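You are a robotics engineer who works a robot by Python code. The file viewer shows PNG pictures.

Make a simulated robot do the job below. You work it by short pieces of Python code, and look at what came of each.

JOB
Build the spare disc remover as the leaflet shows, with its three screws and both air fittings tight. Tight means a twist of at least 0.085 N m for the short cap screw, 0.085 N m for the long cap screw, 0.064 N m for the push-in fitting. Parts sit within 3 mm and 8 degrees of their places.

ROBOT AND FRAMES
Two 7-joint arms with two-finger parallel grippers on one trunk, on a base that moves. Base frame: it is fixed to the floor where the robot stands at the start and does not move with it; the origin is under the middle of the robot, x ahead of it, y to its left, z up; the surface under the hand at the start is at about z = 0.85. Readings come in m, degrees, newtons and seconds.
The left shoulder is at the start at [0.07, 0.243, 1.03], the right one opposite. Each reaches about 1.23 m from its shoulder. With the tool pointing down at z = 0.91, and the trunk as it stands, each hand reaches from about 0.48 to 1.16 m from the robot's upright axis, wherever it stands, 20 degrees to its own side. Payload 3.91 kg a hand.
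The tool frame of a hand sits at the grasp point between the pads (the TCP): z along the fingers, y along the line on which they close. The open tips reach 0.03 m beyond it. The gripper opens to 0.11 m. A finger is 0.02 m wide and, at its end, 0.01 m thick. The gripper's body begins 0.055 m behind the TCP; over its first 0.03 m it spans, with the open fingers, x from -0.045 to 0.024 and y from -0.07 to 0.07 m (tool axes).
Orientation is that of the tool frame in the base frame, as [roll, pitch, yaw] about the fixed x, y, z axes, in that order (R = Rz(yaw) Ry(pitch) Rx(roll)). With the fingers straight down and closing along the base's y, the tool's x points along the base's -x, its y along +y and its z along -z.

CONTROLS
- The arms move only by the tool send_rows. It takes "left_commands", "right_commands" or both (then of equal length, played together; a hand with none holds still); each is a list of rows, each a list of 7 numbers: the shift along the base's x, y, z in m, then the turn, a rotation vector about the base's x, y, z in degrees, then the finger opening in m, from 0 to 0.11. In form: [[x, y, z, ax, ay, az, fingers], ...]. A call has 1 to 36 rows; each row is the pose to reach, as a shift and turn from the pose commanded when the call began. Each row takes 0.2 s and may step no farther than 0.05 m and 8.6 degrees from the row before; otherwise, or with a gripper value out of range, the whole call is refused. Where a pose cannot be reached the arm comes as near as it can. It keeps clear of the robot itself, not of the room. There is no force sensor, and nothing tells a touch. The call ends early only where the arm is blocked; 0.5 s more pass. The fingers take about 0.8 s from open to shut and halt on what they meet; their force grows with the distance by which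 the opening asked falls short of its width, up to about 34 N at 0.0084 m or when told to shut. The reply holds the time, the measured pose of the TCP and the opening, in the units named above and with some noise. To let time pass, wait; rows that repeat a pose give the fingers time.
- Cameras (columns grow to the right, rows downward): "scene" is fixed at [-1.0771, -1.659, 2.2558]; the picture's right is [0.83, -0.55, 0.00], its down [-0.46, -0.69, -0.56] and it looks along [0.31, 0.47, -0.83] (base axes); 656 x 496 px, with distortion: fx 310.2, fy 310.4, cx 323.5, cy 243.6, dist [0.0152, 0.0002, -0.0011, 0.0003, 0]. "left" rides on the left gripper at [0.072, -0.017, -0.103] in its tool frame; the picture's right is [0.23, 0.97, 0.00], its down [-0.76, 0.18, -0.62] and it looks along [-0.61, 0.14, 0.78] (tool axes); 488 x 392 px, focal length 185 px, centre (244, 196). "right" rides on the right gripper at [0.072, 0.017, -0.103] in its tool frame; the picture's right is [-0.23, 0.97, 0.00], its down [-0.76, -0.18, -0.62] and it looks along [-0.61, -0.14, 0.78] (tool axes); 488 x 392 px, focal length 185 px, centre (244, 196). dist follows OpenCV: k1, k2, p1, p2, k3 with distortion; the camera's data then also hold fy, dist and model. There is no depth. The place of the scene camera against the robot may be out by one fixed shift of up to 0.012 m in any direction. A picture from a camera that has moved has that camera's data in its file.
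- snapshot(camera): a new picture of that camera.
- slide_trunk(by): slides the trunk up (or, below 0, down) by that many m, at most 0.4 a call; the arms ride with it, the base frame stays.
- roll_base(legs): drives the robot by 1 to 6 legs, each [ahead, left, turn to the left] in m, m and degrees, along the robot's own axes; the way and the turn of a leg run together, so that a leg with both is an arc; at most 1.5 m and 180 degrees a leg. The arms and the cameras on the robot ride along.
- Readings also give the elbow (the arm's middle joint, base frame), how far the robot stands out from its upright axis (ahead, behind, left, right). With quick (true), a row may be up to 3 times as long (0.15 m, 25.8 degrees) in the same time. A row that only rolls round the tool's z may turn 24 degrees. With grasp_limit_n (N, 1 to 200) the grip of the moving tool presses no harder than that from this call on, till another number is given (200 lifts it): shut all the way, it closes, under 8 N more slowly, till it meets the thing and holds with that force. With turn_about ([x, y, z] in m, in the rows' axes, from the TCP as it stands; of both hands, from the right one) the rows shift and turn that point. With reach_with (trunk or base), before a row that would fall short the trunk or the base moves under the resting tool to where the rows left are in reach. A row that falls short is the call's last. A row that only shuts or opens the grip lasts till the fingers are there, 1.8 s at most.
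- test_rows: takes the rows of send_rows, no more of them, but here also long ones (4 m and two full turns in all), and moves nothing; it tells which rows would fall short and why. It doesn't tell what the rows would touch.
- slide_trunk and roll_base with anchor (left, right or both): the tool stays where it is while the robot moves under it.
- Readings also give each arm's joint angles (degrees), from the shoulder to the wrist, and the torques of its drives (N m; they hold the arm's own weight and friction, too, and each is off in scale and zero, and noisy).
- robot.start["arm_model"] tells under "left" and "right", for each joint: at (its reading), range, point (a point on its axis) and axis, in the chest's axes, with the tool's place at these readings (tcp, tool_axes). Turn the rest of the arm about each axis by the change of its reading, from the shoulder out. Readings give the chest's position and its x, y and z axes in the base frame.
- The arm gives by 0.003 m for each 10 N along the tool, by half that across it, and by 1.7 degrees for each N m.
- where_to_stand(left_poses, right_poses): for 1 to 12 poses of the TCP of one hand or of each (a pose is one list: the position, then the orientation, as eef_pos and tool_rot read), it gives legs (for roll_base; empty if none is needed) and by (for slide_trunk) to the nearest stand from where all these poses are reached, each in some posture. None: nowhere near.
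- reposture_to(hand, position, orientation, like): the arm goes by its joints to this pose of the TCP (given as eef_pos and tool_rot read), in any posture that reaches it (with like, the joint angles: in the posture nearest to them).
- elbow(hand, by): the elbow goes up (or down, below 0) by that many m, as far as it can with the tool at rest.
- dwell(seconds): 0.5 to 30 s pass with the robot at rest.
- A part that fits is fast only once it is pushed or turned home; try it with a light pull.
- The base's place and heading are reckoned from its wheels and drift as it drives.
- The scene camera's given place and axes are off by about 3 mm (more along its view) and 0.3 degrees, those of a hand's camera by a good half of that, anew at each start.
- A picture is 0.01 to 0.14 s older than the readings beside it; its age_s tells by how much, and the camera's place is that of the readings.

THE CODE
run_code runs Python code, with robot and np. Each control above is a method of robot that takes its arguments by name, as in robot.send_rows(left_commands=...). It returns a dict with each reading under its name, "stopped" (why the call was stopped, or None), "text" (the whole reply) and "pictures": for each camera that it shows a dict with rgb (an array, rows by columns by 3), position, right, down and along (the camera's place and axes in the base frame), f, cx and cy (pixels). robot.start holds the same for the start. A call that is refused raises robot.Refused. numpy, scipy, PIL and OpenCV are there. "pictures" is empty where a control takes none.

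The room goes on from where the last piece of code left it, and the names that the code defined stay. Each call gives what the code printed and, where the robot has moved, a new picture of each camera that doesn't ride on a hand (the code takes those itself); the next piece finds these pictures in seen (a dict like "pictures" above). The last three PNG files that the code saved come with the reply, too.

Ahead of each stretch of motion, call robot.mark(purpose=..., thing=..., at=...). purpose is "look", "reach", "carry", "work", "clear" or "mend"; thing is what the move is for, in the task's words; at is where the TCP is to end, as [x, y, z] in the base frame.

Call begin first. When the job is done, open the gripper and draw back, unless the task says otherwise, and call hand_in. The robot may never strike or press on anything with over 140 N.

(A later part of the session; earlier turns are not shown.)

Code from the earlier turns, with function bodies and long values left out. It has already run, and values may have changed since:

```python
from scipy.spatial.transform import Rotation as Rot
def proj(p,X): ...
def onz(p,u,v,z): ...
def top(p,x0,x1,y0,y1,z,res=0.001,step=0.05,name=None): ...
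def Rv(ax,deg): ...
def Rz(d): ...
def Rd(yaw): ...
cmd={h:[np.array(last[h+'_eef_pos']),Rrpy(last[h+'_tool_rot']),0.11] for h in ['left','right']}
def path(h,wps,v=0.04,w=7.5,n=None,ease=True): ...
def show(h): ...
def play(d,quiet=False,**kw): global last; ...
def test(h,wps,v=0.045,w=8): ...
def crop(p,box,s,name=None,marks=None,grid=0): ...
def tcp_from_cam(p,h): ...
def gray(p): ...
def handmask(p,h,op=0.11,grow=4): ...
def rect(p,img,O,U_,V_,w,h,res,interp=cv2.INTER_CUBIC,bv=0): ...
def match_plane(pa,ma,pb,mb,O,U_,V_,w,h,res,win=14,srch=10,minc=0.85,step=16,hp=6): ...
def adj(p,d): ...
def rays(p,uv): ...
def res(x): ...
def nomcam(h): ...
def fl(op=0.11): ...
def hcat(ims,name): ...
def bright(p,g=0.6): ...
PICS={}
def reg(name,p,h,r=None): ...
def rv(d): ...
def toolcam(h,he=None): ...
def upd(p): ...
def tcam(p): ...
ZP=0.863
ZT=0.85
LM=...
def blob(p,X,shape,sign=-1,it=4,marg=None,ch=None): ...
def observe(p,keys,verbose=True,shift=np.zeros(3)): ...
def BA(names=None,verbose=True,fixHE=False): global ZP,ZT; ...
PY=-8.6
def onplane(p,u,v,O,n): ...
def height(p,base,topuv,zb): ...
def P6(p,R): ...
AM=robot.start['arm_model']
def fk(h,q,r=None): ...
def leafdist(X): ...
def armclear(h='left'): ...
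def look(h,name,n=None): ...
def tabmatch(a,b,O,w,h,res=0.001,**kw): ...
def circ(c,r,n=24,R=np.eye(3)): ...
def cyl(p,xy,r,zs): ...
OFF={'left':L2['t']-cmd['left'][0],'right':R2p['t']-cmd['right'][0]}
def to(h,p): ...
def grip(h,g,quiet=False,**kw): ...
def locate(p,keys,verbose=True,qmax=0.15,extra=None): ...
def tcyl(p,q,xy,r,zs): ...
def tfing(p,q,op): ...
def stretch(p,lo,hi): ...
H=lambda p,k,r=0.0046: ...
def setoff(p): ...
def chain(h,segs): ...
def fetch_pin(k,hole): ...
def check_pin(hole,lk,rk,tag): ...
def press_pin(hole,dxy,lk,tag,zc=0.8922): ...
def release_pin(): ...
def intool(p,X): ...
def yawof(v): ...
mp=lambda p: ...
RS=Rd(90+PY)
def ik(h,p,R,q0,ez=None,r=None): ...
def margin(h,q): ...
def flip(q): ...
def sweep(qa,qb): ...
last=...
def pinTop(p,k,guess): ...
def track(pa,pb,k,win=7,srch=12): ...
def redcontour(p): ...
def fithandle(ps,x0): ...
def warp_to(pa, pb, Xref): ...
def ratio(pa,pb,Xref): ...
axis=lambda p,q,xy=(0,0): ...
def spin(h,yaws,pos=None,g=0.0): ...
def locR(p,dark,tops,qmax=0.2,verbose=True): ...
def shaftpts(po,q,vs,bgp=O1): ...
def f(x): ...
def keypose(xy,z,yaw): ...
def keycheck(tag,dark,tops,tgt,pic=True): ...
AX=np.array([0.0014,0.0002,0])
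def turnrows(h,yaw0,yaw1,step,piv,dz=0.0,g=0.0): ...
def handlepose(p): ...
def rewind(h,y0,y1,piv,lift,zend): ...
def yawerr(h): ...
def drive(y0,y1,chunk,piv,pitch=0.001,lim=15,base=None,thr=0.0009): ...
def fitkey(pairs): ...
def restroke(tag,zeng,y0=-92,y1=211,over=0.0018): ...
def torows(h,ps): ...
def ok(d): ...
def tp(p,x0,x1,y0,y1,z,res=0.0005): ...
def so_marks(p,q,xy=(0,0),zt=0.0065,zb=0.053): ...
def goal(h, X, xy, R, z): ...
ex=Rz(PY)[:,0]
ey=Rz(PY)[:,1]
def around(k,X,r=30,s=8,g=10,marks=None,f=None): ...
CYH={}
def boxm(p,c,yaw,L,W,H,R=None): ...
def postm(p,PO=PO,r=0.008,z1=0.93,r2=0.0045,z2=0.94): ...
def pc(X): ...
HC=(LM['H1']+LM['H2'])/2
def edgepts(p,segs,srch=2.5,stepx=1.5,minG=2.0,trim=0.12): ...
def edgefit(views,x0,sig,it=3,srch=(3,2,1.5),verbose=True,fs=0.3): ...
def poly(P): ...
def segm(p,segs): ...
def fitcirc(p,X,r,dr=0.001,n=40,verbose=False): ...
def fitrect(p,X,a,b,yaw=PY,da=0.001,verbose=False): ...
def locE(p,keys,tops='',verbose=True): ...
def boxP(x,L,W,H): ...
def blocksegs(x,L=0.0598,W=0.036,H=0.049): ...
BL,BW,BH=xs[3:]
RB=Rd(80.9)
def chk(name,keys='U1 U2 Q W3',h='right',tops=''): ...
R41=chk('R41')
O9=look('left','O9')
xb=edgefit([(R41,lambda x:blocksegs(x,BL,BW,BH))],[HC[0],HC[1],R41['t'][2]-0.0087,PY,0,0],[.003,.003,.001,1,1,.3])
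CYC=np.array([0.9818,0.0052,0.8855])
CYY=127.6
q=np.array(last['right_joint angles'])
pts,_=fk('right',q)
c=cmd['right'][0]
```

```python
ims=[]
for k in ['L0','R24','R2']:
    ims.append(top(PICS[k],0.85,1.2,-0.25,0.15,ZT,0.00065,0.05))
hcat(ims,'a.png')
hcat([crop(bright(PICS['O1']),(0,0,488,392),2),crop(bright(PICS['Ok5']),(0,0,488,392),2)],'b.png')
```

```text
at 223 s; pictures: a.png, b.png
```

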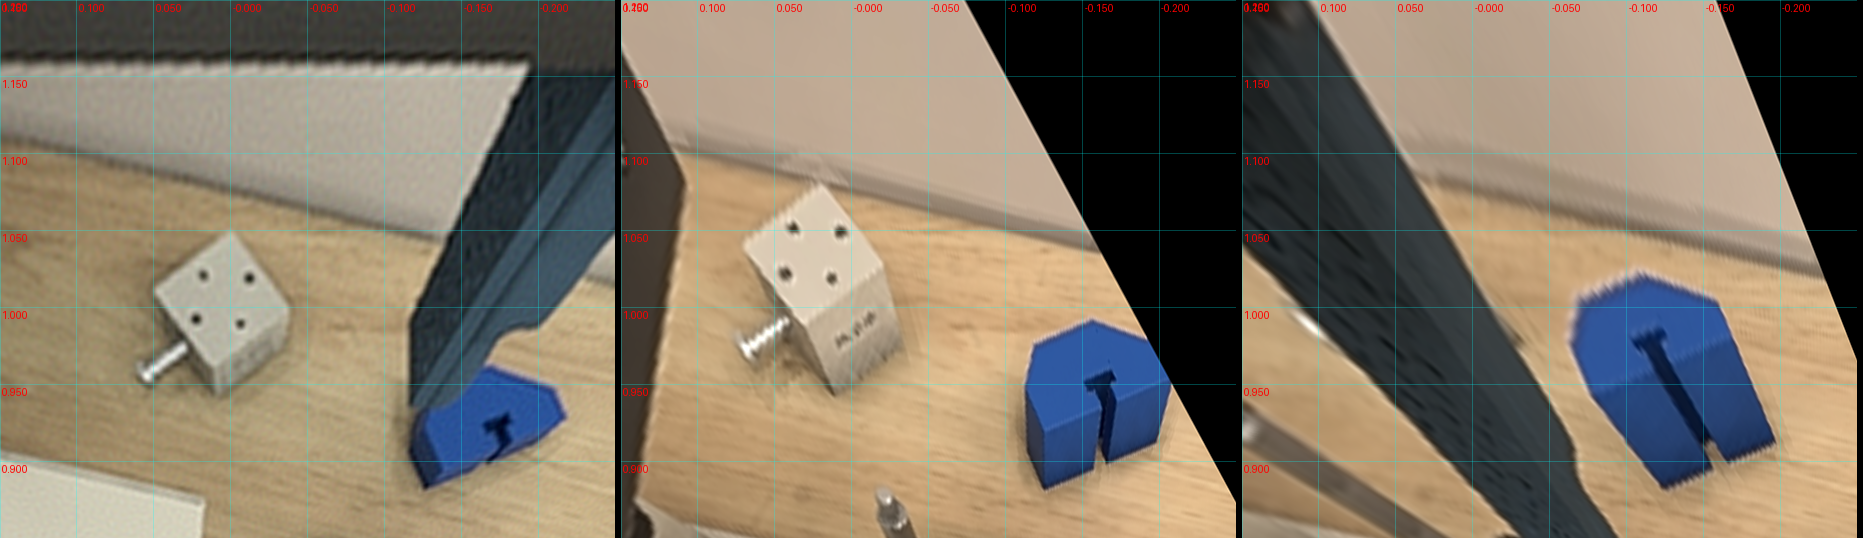

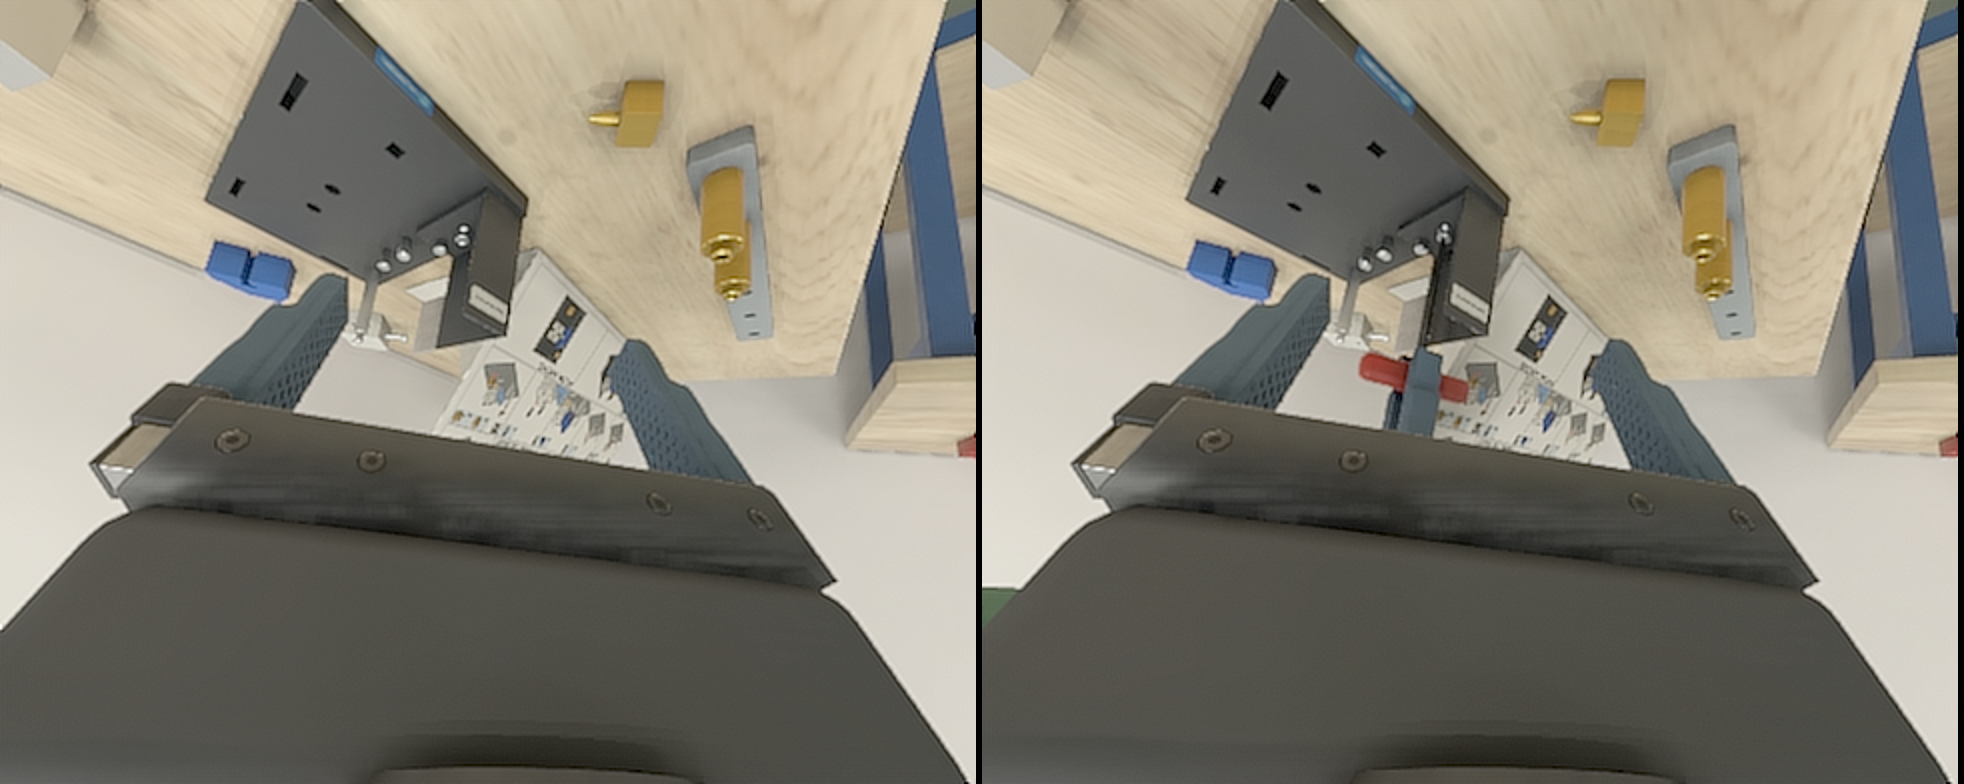

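```python
c=cmd['right'][0]
robot.mark(purpose='clear',thing='grey block',at=[*map(float,HC[:2]),0.97])
play({'right':[(c+[0,0,0.0055],RB,0),(c+[0,0,0.0055],RB,0.068)]},quiet=True)
c=cmd['right'][0]; RC=Rd(CYY)
pr=chain('right',[([(c+[0,0,0.034],)],dict(v=0.018,ease=False)),
 ([(c+[0.005,-0.02,0.062],RB,0.07),([0.80,-0.115,0.99],Rd(90),0.074),([0.90,-0.085,0.985],Rd(108),0.078),([0.965,-0.015,0.965],Rd(124),0.08),(to('right',np.r_[CYC[:2],0.935]),RC,0.08)],dict(v=0.035))])
robot.mark(purpose='reach',thing='air cylinder',at=[*map(float,CYC[:2]),0.894])
play(ok({'right':pr})); armclear('right')
R42=look('right','R42')
hcat([crop(bright(R42,0.8),(0,0,488,300),2),crop(R42,(190,100,310,215),8,marks=[proj(R42,X) for X in CYH.values()])],'a.png')
```

```text
right pos [0.9823 0.0069 0.9358] err mm [1.5 1.2 0.2] rot err [ 0.1 -0.  -0.1] open 0.0797 q [71.6, 9.9, -84.2, 52.0, 73.6, -80.4, -84.9] t 227.5
leaflet to forearm axis 0.124, hand axis 0.181
at 227 s; pictures: scene, a.png
```

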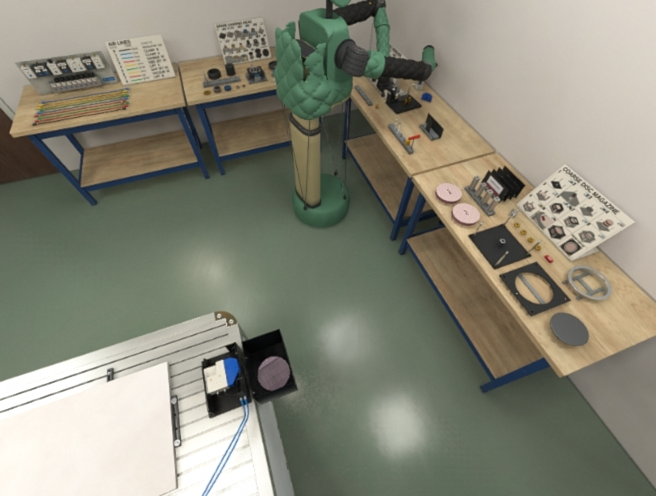

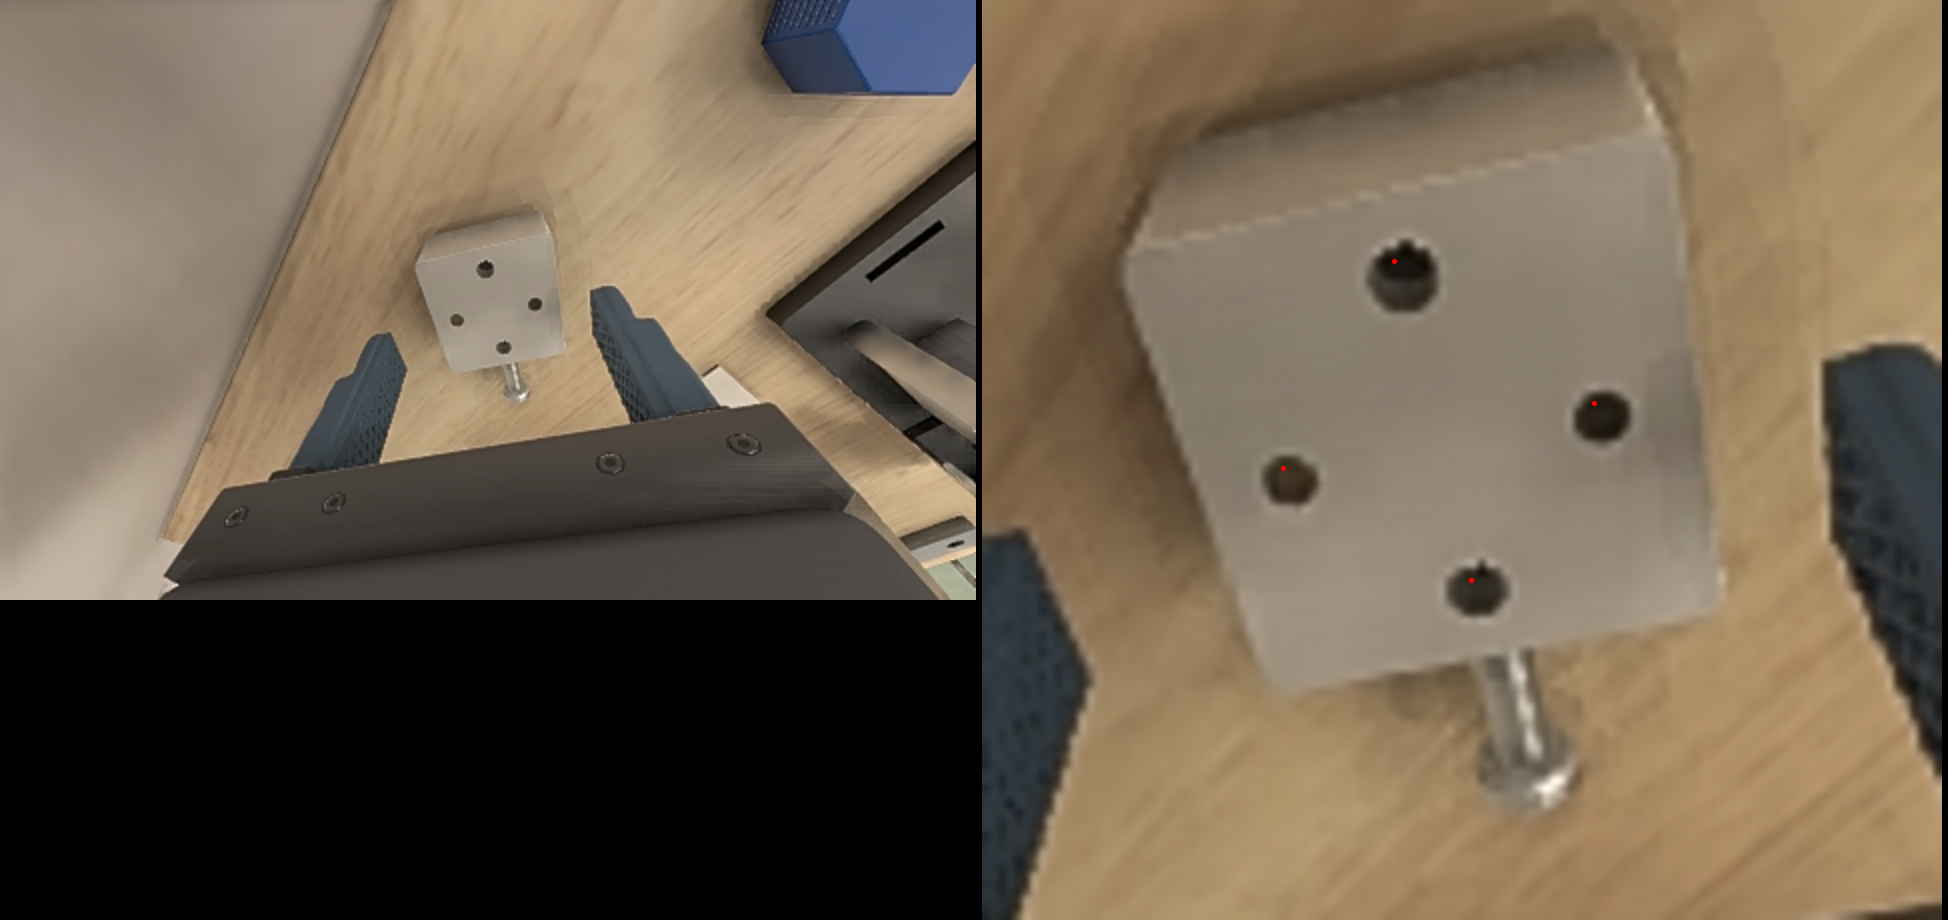

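```python
locE(R42,'W3'); print(setoff(R42))
def cylholes(p,guess,z):
    o={}
    for k,X in guess.items():
        X=np.r_[X[:2],z]
        for i in range(2): X,r=fitcirc(p,X,0.0033,0.0005,n=20)
        o[k]=X
    return o
gs={k:onz(R42,*uv,0.8855) for k,uv in dict(PB=(242.2,134.2),PA=(251.4,173.2),HA=(267,151.5),HB=(228,159.5)).items()}
Hh=cylholes(R42,gs,0.8855)
for k in Hh: print(k,np.round(Hh[k],4),np.round(intool(R42,Hh[k])*1000,1))
d=Hh['HB']-Hh['HA']; yw=np.degrees(np.arctan2(d[1],d[0]))+90; d2=Hh['PA']-Hh['PB']; yw2=np.degrees(np.arctan2(d2[1],d2[0])); print(yw,yw2,np.linalg.norm(d),np.linalg.norm(d2))
cc=(Hh['HA']+Hh['HB'])/2; RC=Rd((yw+yw2)/2)
tg=to('right',np.r_[cc[:2],0.893])
play({'right':path('right',[(tg+[0,0,0.022],RC,0.074),(tg,RC,0.072)],v=0.014)})
R43=look('right','R43')
Hh2=cylholes(R43,Hh,0.8855)
for k in Hh2: print(k,np.round(Hh2[k],4),np.round(intool(R43,Hh2[k])*1000,1))
hcat([crop(R43,(160,90,340,240),8,marks=[proj(R43,circ(X,0.0033)) for X in Hh2.values()])],'a.png')
```

```text
R42 d [ 0.78 -0.41 -0.82  0.01 -0.03  0.02] t [983.    6.  934.4] {'W3': 0.02}
[ 2.2  0.2 -1.2]
PB [ 0.9933 -0.0101  0.8855] [19.1  1.8 48.9]
PA [0.9697 0.0209 0.8855] [-19.9   1.6  48.9]
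HA [ 0.967  -0.0052  0.8855] [-0.9 19.7 48.9]
HB [0.9955 0.0165 0.8855] [ -0.7 -16.2  49. ]
127.21712328389087 127.33885207844557 0.03587626100343828 0.03898974255728196
right pos [0.9793 0.0052 0.8937] err mm [ 0.3 -0.3 -0.5] rot err [0.2 0.1 0.2] open 0.0726 q [69.3, 8.6, -84.2, 48.9, 72.4, -78.2, -86.5] t 228.7
PB [ 0.9921 -0.0104  0.8855] [19.7 -1.   7.9]
PA [0.9683 0.0209 0.8855] [-19.6  -1.2   8. ]
HA [ 0.9654 -0.0053  0.8855] [-0.6 17.   8. ]
HB [0.9943 0.0167 0.8855] [ -0.4 -19.2   7.9]
at 229 s; pictures: scene, a.png
```

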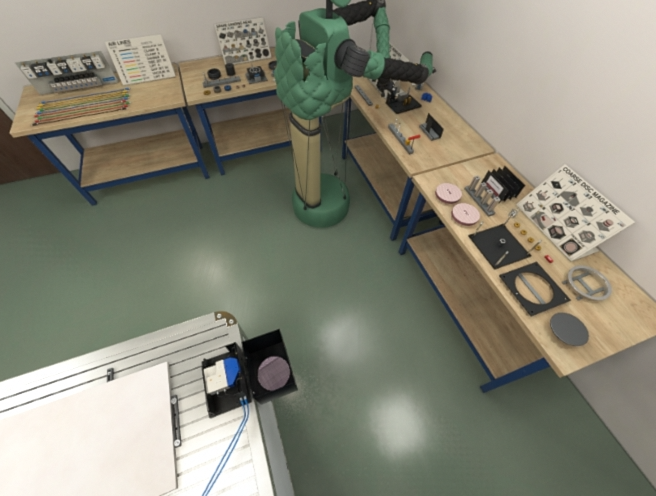

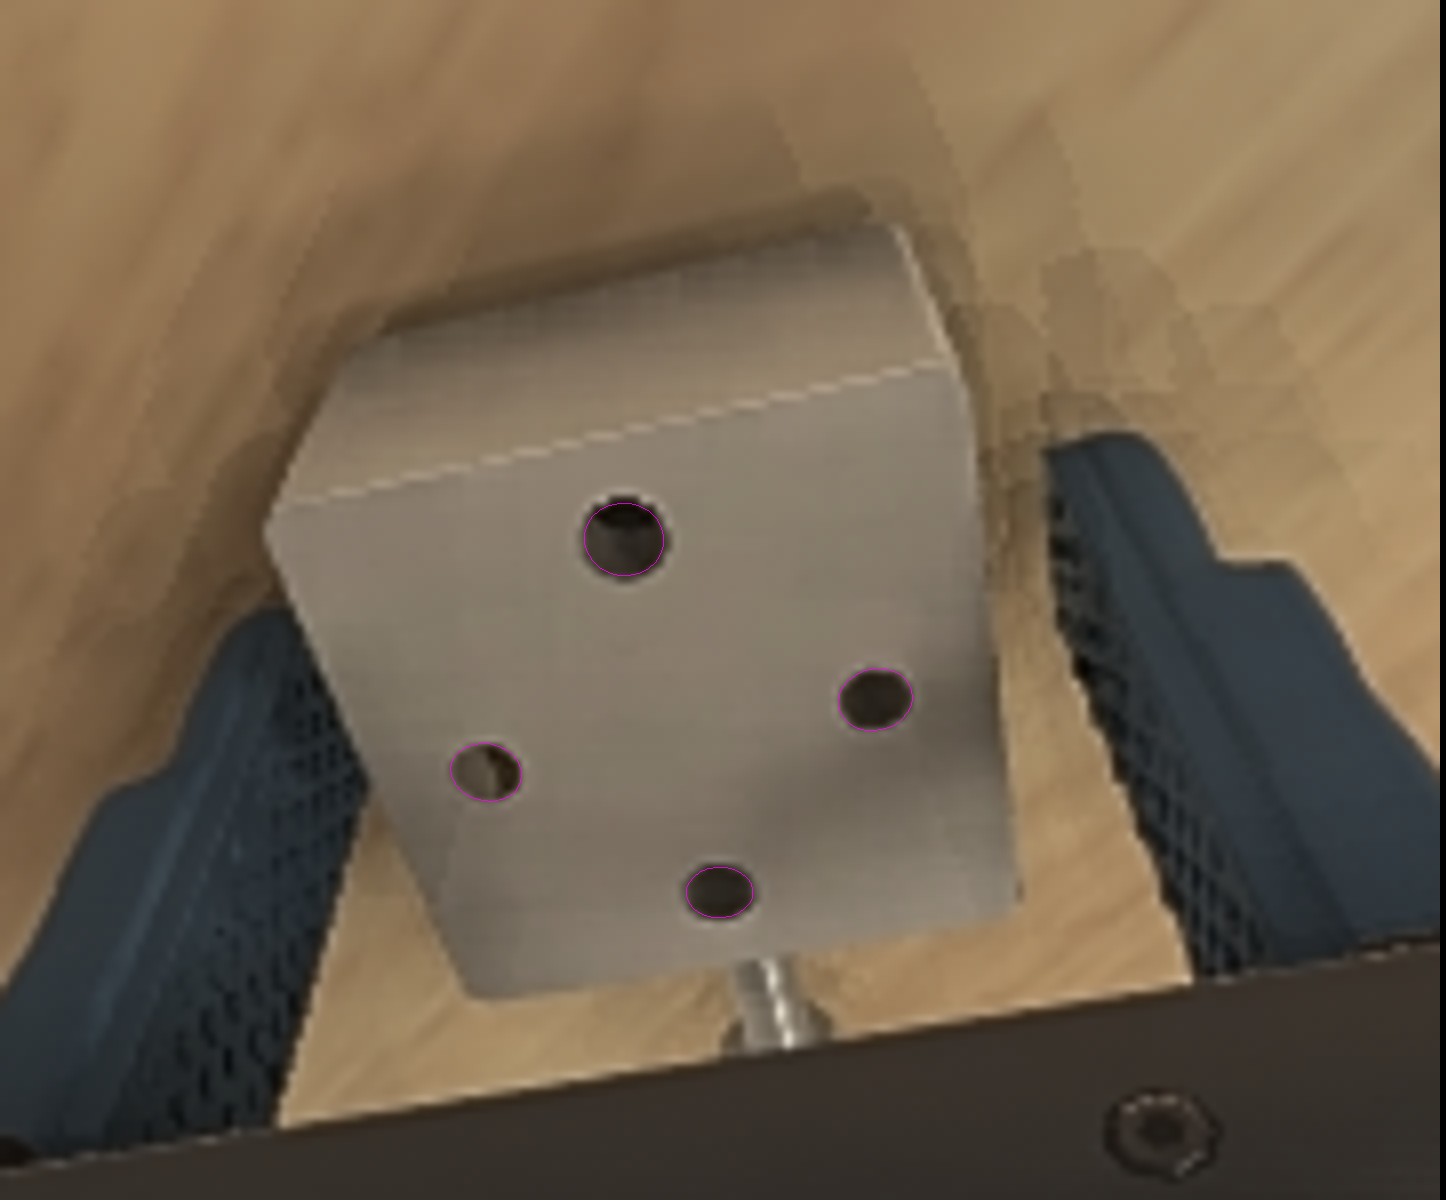

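```python
c=cmd['right'][0]+RC@np.array([0,-0.0012,0])
play({'right':[(c,RC,0.063),(c,RC,0.0)]})
UC=(LM['U1']+LM['U2'])/2
OFF['right']=np.array([0.0008,-0.0005,-0.0003])
g0=goal('right',UC,(-0.0005,0.0002),RS,0.9645)
pr=chain('right',[([(c+[0,0,0.018],)],dict(v=0.01,ease=False)),
  ([(c+[-0.012,-0.012,0.06],Rd(124)),([0.89,-0.09,0.995],Rd(103)),([0.78,-0.128,0.998],Rd(85)),(g0+[0.012,0,0.024],RS),(g0+[0,0,0.009],RS)],dict(v=0.03,ease=False)),([(g0,)],dict(v=0.005,ease=False))])
robot.mark(purpose='carry',thing='air cylinder',at=[*map(float,UC[:2]),0.956])
play(ok({'right':pr}))
R44=look('right','R44'); O10=look('left','O10')
hcat([crop(bright(R44),(60,0,400,260),3,marks=[proj(R44,LM[k]) for k in ['W1','W2','W3','Q','T5','T3']]),crop(bright(O10),(130,60,280,220),6)],'a.png')
```

```text
right pos [0.981  0.0053 0.8933] err mm [ 1.  -0.9 -0.9] rot err [ 0.2  0.1 -0.2] open 0.0579 q [69.2, 8.4, -84.0, 48.5, 72.3, -78.1, -86.3] t 229.8
right pos [ 0.7174 -0.1283  0.9651] err mm [-1.8 -0.9  0.3] rot err [-0.  -0.2 -0.2] open 0.0579 q [64.6, 40.2, -82.5, 106.2, 68.3, -86.3, -15.8] t 233.5
at 233 s; pictures: scene, a.png
```

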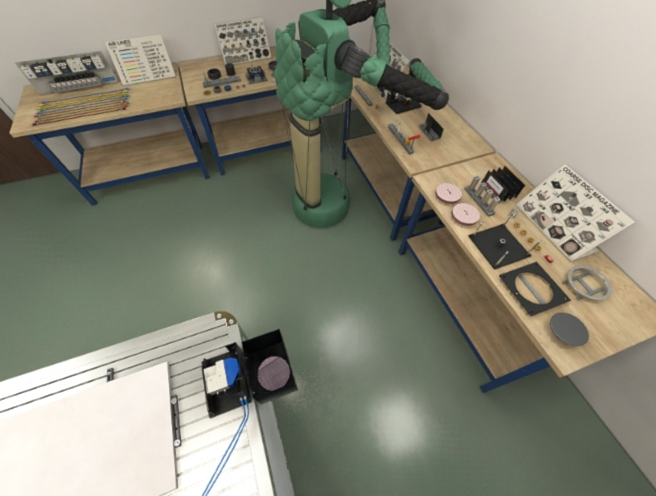

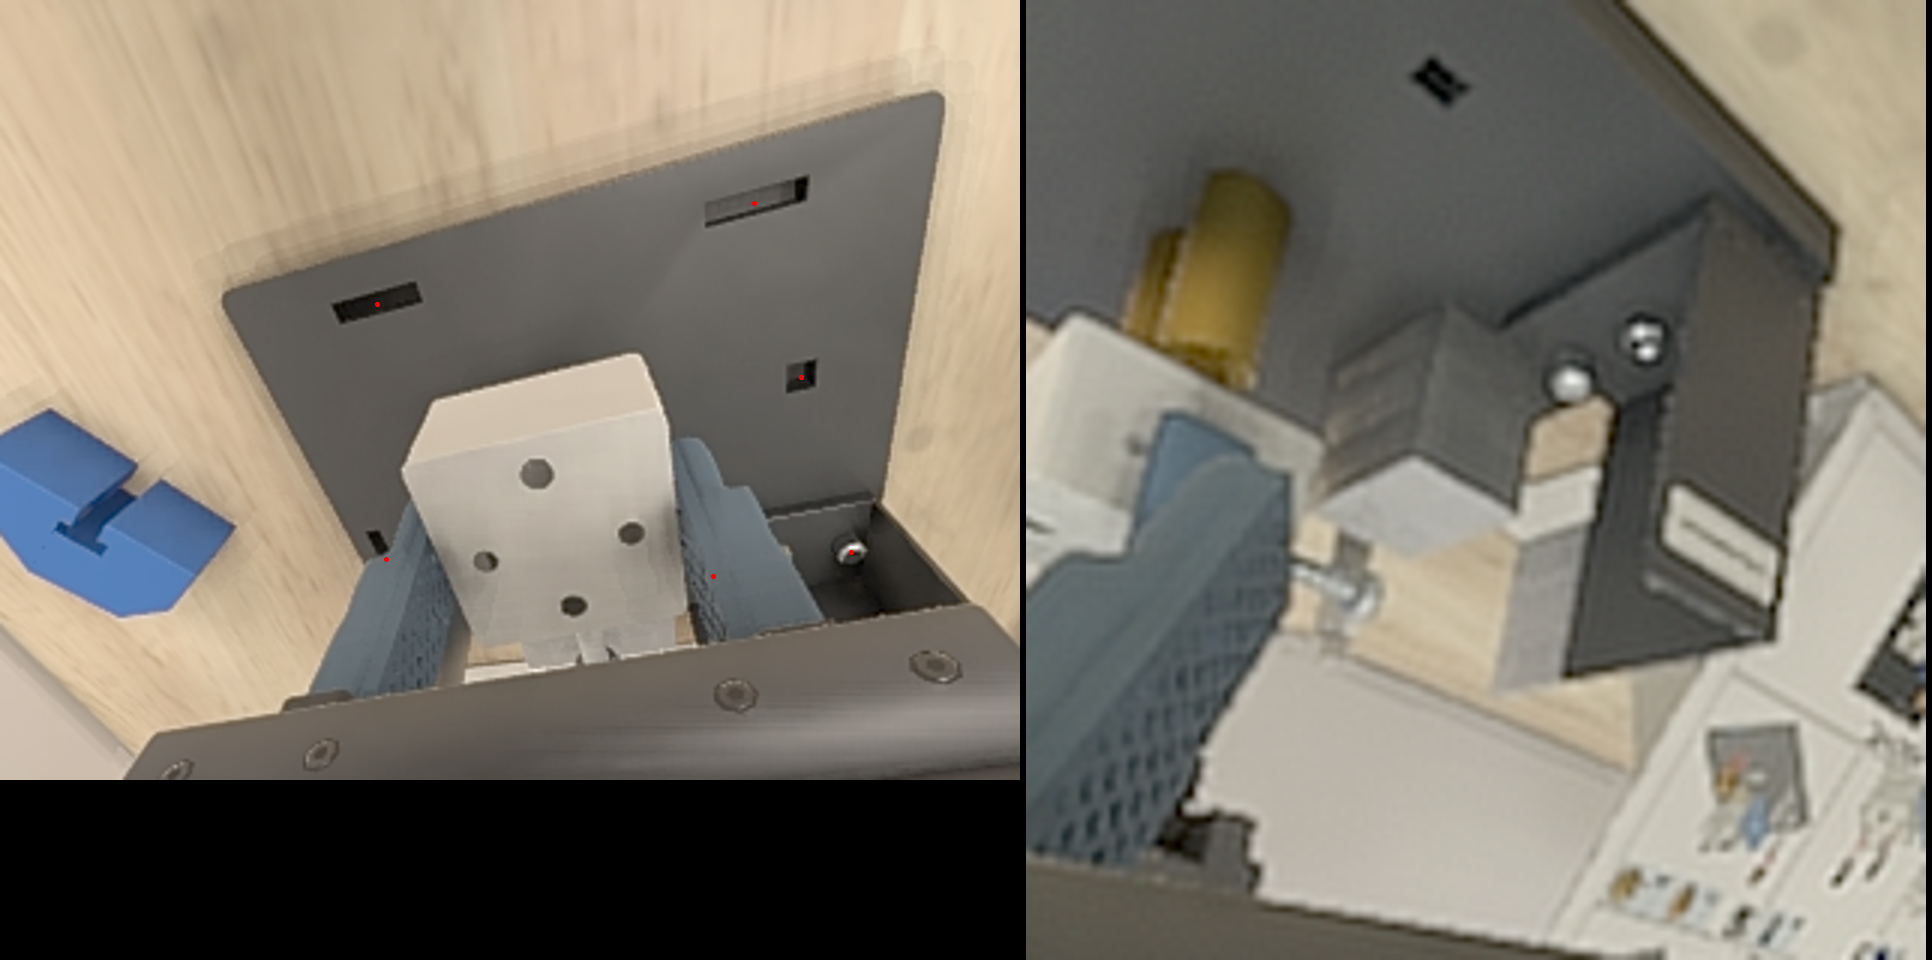

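```python
locE(R44,'W1 W2 Q','T5'); print(setoff(R44))
for k in ['W1','W2']: X,ab=fitrect(R44,LM[k],0.0152,0.003); print(k,pc(X),pc(LM[k]),ab)
# cylinder model in its own frame: x along plate x (HA -> HB), y toward the rod; origin top centre
def cylsegs(x,L=0.058,W=0.058,H=0.0378,pa=0.0195,pb=-0.0197,rh=0.0033,rp=0.0033,yc=0.0):
    R=Rz(x[3])@Rot.from_rotvec(np.radians([x[4],x[5],0])).as_matrix(); o=np.array(x[:3]); S=[]
    for (a,b),r in (((0.018,0),rh),((-0.018,0),rh),((0,pa),rp),((0,pb),rp)): S+=poly(circ(o+R@[a,b,0],r,16,R))
    l=L/2-0.004;w=W/2
    f=lambda a,b,c:o+R@np.array([a,b+yc,c])
    S+=[(f(-l,-w,0),f(l,-w,0)),(f(-l,-w,-H),f(l,-w,-H)),(f(-l,w,0),f(-0.008,w,0)),(f(0.008,w,0),f(l,w,0)),(f(L/2,-w+.004,0),f(L/2,w-.004,0)),(f(-L/2,-w+.004,0),f(-L/2,w-.004,0))]
    return S
m=lambda x,o:cylsegs(np.r_[x[o:o+2],x[4],x[5],0,0],x[6],x[7],x[4]-ZT,x[8],x[9],x[10],x[11],x[12])
xs=edgefit([(R42,lambda x:m(x,0)),(R43,lambda x:m(x,2))],[*cc[:2],*((Hh2['HA']+Hh2['HB'])/2)[:2],0.8858,37.3,0.058,0.058,0.0195,-0.0197,0.0033,0.0033,0],[.002]*4+[.001,1]+[.002]*7); print(np.round(xs,4))
CD=dict(L=xs[6],W=xs[7],H=xs[4]-ZT,pa=xs[8],pb=xs[9],rh=xs[10],rp=xs[11],yc=xs[12])
print('in tool at R43',intool(R43,np.r_[xs[2:4],xs[4]]))
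def fitcyl(p,dz,sz=0.0005):
    x=edgefit([(p,lambda x:cylsegs(x,**CD))],[*p['t'][:2],p['t'][2]-dz,PY,0,0],[.003,.003,sz,1,1,.3])
    R=Rz(x[3])@Rot.from_rotvec(np.radians([x[4],x[5],0])).as_matrix(); b=x[:3]+R@[0,0,-CD['H']]
    print('top',pc(x[:3]),np.round(x[3:],2),'bottom',pc(b),'target',pc(UC),'in tool',np.round(intool(p,b)*1000,1)); return x,b
xc,bc=fitcyl(R44,0.0076)
hcat([crop(R44,(180,105,300,225),8,marks=segm(R44,cylsegs(xc,**CD))),crop(R43,(180,105,300,225),8,marks=segm(R43,m(xs,2)))],'a.png')
```

```text
R44 d [0.22 0.13 0.09 0.07 0.03 0.03] t [ 718.1 -128.6  965. ] {'W1': 0.08, 'W2': 0.34, 'Q': 0.2, 'T5': 0.65}
[-1.  -1.2  0.2]
W1 [780.6 -66.5 863.3] [780.5 -66.6 863.3] [0.01512507 0.00321903]
W2 [656.6 -66.1 863.3] [656.9 -66.2 863.3] [0.015213   0.00331309]
edgefit n [228, 261] med res 0.19
[ 9.8110e-01  6.0000e-03  9.7970e-01  6.1000e-03  8.8490e-01  3.7202e+01
  5.8200e-02  5.8300e-02  1.9200e-02 -2.0100e-02  3.2000e-03  3.7000e-03
 -2.0000e-04]
in tool at R43 [-0.00085765 -0.00118612  0.00858112]
edgefit n [261] med res 0.15
top [729.6 -18.6 957.2] [-8.53 -0.83 -0.21] bottom [729.8 -19.2 920. ] target [730.8 -18.3 909.8] in tool [-0.5 -0.3 44.9]
at 233 s; pictures: a.png
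```

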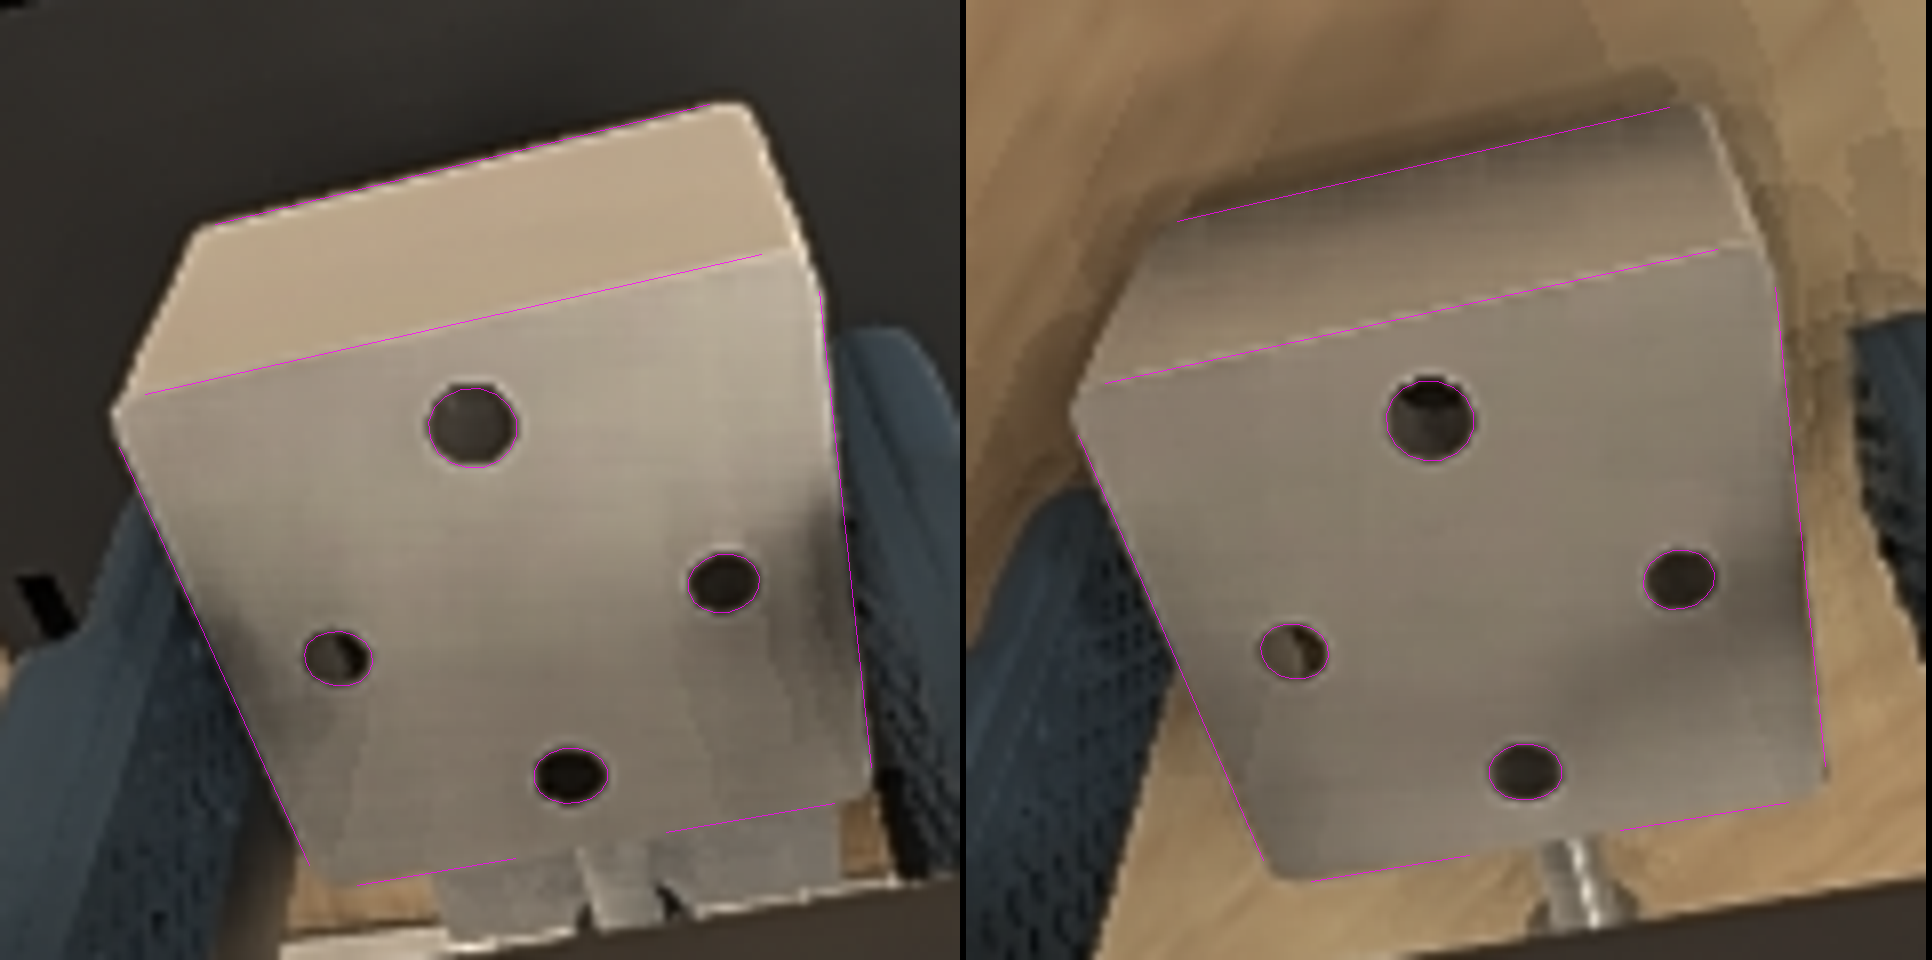

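```python
c=cmd['right'][0]+ex*0.001+ey*0.0004; RB=Rv(ex,0.5)@RS
play({'right':[(c+[0,0,-z],RB,0) for z in (0.0015,0.0035,0.0058,0.0078)]})
R45=chk('R45','W1 W2 Q',tops='T5'); xc,bc=fitcyl(R45,0.0078)
```

```text
right pos [ 0.7196 -0.128   0.9567] err mm [-0.6 -0.9 -0.3] rot err [-0.4 -0.  -0.2] open 0.0579 q [64.1, 40.0, -82.7, 105.5, 67.9, -85.8, -16.2] t 234.5
R45 d [0.66 0.13 0.17 0.08 0.03 0.01] t [ 720.3 -128.7  956.7] {'W1': 0.09, 'W2': 0.21, 'Q': 0.08, 'T5': 0.73}
t [731.4 -19.6 956.7] give [ 1.1 -0.2 -0.5] [46.99, 6.17, 16.84, 8.23, 0.51, -0.05, 0.43]
edgefit n [262] med res 0.14
top [731.7 -18.3 948.8] [-8.52 -0.71 -0.24] bottom [731.9 -18.8 911.6] target [730.8 -18.3 909.8] in tool [-0.5 -0.4 45. ]
at 235 s; pictures: scene
```

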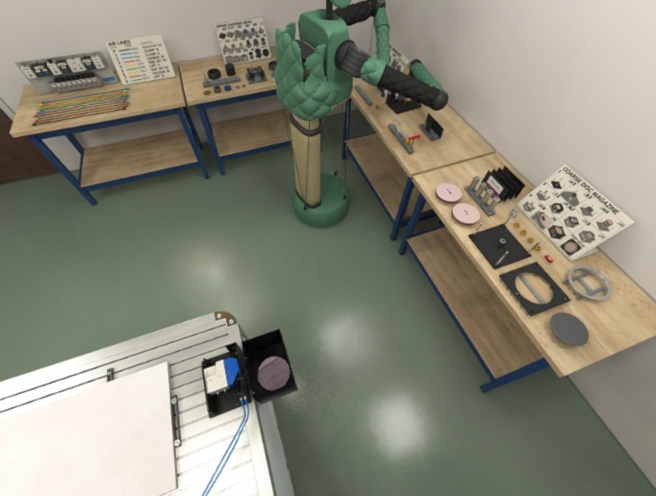

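```python
c=cmd['right'][0]-ex*0.0007+ey*0.0002
robot.mark(purpose='work',thing='air cylinder',at=[*map(float,UC[:2]),0.955])
play({'right':[(c+[0,0,-z],RB,0) for z in (0.001,0.0035,0.0065)]})
R46=chk('R46','W1 W2 Q',tops='T5'); xc,bc=fitcyl(R46,0.0078); O11=look('left','O11')
hcat([crop(bright(O11),(120,90,210,180),10),crop(bright(O10),(120,90,210,180),10)],'a.png')
```

```text
right pos [ 0.7195 -0.1282  0.9554] err mm [-0.  -1.4  4.9] rot err [ 0.1 -0.  -0.2] open 0.0579 q [63.9, 39.9, -82.6, 105.2, 68.0, -85.4, -16.5] t 235.4
R46 d [ 0.72 -0.42  0.06  0.05  0.02  0.  ] t [ 720.1 -128.2  955.1] {'W1': 0.06, 'W2': 0.16, 'Q': 0.11, 'T5': 0.8}
t [731.2 -19.1 955.1] give [1.6 0.1 4.4] [40.99, 5.24, 11.44, 6.49, 0.4, 0.19, 0.45]
edgefit n [263] med res 0.14
top [731.5 -18.1 947.4] [-8.48 -0.01 -0.1 ] bottom [731.5 -18.1 910.2] target [730.8 -18.3 909.8] in tool [-0.6 -0.4 44.9]
at 235 s; pictures: scene, a.png
```

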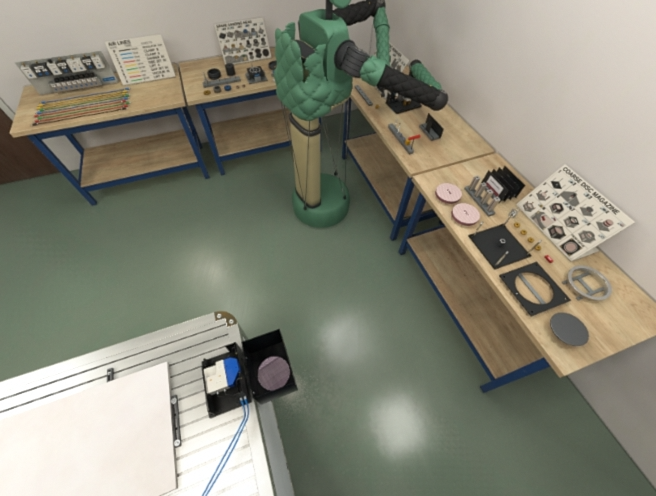

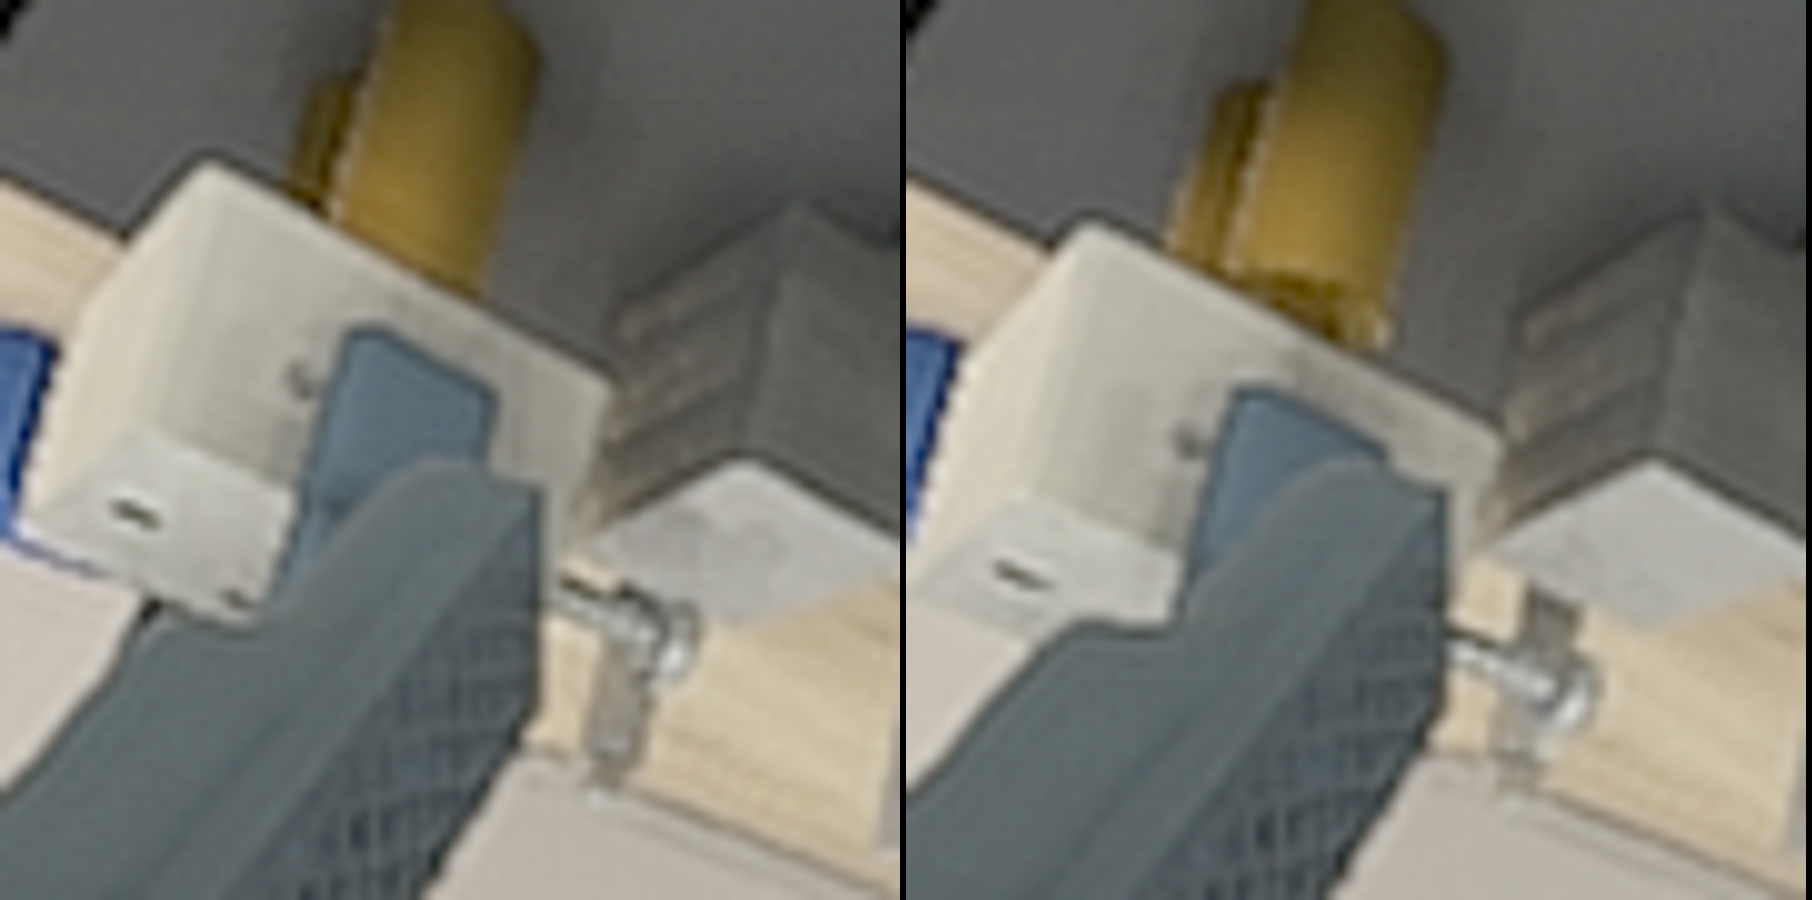

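```python
CT=np.r_[xc[:3]]; CYAW=xc[3]; print(CT, AX)
Rc_=Rz(CYAW)
LM['HA']=CT+Rc_@[-0.018,0,0]; LM['HB']=CT+Rc_@[0.018,0,0]; LM['PA']=CT+Rc_@[0,CD['pa'],0]; LM['PB']=CT+Rc_@[0,CD['pb'],0]
c=cmd['right'][0]
robot.mark(purpose='clear',thing='air cylinder',at=[*map(float,UC[:2]),0.99])
play({'right':[(c+ex*0.0008+[0,0,0.004],RB,0),(c+ex*0.0008+[0,0,0.004],RB,0.068)]},quiet=True)
c=cmd['right'][0]; OFF0=np.array([0.0004,0.0003,0.0])
tg=np.r_[LM['LS1'][:2],0.989]-OFF0
pr=chain('right',[([(c+[0,0,0.03],)],dict(v=0.016,ease=False)),
 ([(c+[-0.03,-0.03,0.05],Rd(90),0.06),([0.50,-0.29,1.01],Rd(142),0.03),(tg+[0.005,0.003,0.012],Rd(158),0.024),(tg,Rd(160),0.024)],dict(v=0.04))])
robot.mark(purpose='reach',thing='long cap screw',at=[*map(float,LM['LS1'][:2]),0.976])
play(ok({'right':pr}))
R47=look('right','R47'); O12=look('left','O12')
hcat([crop(bright(R47,0.8),(0,0,488,300),2),crop(R47,(205,100,290,190),10,marks=cyl(R47,LM['LS1'],0.005,[0.9515,0.9455])+cyl(R47,LM['LS1'],0.003,[0.876]))],'a.png')
```

```text
[ 0.72052588 -0.12723508  0.94737739] [0.0014 0.0002 0.    ]
right pos [ 0.4268 -0.3256  0.9895] err mm [ 0.2 -1.1  0.5] rot err [-0.1  0.1 -0.2] open 0.0241 q [61.8, 76.5, -92.1, 142.2, 61.8, -77.8, -90.9] t 239.5
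at 240 s; pictures: scene, a.png
```

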